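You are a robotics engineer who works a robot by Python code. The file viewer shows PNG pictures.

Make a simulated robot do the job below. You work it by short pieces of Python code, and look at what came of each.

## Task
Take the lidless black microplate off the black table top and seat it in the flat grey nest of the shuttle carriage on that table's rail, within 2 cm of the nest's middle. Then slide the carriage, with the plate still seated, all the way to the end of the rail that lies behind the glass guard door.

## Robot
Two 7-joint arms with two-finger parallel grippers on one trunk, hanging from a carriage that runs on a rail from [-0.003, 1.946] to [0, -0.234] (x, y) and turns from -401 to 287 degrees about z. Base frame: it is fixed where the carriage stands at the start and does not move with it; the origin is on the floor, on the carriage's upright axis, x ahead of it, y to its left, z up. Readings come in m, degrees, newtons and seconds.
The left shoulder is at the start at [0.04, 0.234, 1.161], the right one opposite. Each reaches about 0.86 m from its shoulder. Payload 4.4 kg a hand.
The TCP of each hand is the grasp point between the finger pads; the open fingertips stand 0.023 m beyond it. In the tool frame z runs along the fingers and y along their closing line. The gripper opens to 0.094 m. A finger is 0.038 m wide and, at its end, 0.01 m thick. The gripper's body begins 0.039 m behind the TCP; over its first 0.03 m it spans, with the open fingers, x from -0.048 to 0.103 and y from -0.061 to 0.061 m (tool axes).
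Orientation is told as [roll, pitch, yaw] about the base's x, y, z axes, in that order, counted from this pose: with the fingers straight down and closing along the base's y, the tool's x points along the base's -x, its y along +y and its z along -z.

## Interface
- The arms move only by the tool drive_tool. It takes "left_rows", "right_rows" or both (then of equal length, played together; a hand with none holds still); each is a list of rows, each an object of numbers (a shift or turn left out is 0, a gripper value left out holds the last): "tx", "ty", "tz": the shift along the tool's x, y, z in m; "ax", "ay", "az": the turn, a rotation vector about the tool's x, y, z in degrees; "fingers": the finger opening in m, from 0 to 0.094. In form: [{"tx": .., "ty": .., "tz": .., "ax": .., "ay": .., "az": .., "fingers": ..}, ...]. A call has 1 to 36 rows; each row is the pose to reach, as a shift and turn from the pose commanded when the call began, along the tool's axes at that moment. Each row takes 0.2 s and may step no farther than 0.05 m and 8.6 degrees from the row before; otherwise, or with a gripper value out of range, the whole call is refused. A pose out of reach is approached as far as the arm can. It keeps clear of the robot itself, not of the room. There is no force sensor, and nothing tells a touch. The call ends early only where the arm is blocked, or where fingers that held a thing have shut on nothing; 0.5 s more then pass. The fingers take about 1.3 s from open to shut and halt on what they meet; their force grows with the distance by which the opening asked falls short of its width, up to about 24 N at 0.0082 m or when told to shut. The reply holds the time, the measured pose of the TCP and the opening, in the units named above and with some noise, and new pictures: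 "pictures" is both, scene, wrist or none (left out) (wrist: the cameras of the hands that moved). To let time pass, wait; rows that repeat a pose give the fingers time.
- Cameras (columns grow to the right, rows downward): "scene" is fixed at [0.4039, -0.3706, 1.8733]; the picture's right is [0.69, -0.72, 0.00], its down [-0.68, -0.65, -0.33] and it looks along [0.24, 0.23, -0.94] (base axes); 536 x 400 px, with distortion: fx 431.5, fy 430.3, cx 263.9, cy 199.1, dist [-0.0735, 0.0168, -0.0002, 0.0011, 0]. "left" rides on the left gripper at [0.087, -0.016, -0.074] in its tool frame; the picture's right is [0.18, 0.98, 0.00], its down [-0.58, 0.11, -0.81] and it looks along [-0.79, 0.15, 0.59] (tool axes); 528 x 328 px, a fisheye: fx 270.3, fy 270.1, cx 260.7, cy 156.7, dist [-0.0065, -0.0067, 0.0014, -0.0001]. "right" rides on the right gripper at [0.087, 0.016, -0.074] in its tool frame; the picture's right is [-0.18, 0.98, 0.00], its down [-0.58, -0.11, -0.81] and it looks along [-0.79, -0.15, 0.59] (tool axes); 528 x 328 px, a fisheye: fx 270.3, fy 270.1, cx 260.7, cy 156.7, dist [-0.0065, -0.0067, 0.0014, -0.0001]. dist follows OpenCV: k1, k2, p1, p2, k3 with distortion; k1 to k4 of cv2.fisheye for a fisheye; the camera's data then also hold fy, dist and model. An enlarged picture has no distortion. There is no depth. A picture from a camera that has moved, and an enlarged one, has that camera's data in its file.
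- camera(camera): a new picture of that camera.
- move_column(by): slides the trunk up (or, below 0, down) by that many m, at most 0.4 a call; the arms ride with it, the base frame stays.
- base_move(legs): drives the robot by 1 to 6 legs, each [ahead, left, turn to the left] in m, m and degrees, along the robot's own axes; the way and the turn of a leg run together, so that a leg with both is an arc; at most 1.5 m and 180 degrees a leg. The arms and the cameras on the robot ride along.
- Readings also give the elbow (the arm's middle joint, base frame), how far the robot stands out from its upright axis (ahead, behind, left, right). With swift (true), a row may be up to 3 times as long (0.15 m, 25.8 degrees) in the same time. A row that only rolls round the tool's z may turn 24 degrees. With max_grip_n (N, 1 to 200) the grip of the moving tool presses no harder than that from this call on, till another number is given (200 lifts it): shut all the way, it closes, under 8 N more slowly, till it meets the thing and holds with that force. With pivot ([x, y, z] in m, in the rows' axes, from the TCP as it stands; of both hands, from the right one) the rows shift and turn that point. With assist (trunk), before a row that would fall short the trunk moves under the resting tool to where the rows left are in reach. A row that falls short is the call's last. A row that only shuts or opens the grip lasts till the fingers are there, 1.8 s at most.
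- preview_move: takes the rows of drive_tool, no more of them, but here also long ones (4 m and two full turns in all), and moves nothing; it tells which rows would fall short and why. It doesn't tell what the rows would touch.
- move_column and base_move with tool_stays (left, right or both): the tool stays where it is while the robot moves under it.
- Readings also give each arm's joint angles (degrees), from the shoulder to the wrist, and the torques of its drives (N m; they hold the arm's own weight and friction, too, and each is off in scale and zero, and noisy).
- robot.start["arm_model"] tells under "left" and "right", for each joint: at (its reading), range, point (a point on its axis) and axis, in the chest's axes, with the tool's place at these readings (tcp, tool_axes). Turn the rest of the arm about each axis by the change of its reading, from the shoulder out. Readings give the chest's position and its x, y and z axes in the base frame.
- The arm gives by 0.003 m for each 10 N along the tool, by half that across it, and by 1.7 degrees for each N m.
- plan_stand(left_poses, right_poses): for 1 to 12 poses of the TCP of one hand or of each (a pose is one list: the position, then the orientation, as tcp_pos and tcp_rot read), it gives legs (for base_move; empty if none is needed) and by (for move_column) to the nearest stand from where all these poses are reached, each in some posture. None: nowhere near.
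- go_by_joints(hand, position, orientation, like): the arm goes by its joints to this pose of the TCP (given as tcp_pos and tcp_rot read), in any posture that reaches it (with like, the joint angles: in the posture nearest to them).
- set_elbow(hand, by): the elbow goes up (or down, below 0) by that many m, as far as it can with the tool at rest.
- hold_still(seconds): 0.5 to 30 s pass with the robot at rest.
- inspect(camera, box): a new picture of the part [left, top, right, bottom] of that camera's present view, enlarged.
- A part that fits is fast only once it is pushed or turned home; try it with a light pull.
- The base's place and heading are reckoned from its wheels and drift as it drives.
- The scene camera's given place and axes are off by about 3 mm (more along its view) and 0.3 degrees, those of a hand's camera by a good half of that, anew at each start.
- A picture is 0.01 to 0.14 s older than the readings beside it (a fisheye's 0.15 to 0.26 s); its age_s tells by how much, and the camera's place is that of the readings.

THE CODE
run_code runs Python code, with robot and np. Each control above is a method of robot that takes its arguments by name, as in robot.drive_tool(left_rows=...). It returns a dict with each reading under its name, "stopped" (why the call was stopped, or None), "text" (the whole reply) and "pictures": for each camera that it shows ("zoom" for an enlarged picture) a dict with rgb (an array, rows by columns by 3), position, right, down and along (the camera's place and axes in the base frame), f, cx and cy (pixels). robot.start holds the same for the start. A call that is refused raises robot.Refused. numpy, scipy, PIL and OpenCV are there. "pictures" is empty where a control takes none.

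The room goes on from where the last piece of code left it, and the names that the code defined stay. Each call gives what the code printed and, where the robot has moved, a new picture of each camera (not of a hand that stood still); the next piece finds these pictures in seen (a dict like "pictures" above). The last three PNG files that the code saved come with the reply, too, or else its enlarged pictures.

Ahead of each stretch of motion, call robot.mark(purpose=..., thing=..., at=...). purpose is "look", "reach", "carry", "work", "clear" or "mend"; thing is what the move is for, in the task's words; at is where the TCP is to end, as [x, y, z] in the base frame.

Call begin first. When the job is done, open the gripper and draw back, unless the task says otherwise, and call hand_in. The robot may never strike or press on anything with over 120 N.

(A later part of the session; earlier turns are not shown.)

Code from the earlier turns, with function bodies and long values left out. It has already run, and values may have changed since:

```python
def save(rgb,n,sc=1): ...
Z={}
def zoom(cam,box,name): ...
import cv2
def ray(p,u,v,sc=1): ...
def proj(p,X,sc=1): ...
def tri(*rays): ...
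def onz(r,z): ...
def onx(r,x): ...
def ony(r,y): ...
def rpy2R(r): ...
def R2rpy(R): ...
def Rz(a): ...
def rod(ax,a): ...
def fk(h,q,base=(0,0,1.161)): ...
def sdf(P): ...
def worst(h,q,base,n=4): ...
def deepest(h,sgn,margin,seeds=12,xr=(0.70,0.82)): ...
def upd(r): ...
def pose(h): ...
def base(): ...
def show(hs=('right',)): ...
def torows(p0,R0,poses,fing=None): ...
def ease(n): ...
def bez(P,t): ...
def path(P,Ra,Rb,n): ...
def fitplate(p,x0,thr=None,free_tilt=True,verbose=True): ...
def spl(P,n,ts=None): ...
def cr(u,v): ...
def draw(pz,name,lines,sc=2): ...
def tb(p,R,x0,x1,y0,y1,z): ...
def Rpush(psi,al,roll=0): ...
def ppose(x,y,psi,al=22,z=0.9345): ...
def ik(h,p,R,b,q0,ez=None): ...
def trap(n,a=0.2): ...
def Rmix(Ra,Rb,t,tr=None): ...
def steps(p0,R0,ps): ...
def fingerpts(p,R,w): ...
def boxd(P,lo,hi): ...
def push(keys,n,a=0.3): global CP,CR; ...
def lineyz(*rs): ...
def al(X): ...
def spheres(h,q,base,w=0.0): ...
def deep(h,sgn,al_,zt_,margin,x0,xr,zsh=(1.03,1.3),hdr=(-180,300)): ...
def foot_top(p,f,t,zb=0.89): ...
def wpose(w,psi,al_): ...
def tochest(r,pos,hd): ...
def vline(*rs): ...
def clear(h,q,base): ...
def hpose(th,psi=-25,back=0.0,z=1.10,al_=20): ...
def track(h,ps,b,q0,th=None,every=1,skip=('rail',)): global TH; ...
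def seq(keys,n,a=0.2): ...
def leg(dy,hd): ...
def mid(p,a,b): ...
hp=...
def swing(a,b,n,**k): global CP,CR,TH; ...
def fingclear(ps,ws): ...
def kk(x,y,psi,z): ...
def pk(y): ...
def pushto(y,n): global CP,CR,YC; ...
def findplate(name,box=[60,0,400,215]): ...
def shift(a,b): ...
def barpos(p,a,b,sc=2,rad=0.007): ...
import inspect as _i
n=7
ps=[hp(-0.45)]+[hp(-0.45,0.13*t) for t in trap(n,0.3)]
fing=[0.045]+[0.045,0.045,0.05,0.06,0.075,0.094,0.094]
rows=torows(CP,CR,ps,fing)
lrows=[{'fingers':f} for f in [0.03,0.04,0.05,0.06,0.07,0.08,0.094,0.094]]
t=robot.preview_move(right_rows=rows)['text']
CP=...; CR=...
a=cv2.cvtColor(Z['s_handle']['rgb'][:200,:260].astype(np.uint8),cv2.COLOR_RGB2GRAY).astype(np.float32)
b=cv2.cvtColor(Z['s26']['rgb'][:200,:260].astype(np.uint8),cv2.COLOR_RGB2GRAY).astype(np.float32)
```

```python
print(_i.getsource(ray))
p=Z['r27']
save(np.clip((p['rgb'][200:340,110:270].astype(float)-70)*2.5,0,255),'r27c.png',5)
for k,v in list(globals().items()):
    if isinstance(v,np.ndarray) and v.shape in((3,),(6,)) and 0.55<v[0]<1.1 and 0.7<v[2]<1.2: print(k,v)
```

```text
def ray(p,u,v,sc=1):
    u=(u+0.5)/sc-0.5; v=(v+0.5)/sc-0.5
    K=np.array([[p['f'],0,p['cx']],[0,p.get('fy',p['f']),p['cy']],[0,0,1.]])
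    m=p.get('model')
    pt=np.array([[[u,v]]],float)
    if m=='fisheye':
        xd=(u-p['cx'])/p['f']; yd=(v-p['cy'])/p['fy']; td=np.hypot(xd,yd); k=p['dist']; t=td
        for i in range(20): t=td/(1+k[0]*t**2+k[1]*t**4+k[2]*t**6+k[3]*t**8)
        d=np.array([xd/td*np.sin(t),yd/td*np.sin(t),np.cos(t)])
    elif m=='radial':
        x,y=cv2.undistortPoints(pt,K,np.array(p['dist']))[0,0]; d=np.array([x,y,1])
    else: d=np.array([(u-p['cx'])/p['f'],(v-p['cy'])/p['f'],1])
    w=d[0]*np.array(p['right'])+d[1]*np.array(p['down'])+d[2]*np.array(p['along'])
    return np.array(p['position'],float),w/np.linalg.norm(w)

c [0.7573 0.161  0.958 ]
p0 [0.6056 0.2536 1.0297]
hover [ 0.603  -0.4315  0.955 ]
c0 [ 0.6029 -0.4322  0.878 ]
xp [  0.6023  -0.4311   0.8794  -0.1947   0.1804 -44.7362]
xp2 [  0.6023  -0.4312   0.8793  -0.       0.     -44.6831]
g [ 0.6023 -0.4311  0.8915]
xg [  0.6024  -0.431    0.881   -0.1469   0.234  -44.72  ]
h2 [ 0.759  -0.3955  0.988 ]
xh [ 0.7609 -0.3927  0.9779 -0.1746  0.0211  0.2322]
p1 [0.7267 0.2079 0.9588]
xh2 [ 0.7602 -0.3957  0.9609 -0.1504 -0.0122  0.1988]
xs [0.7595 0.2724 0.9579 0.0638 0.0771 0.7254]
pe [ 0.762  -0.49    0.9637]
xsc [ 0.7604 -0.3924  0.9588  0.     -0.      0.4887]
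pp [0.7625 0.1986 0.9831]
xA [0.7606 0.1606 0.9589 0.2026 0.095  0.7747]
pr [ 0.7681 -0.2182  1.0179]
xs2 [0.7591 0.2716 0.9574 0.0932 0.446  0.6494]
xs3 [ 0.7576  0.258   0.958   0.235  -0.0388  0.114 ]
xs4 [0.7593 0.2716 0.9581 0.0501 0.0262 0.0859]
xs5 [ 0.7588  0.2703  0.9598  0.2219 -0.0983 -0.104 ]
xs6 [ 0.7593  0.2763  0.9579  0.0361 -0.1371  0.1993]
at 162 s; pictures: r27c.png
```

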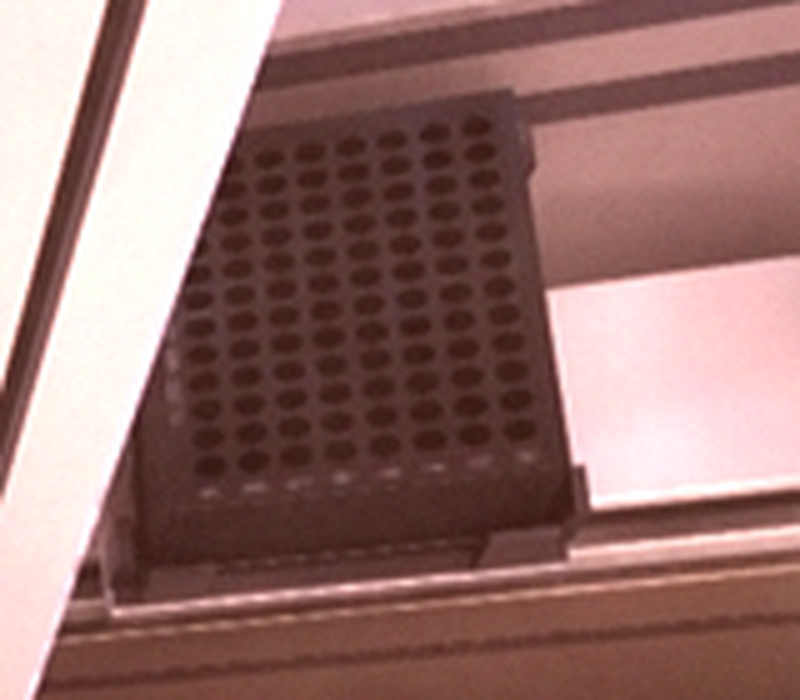

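```python
P=[onz(ray(p,110*5+u,200*5+v,5),0.958) for u,v in [(477,126),(519,430),(210,466)]]
print(P,(P[0]+P[2])/2)
```

```text
[array([0.8067, 0.2433, 0.958 ]), array([0.7076, 0.2433, 0.958 ]), array([0.7077, 0.3058, 0.958 ])] [0.7572 0.2745 0.958 ]
at 162 s; pictures: none, as the robot has not moved
```

Request:
hand_in()

```text
Handed in.
```

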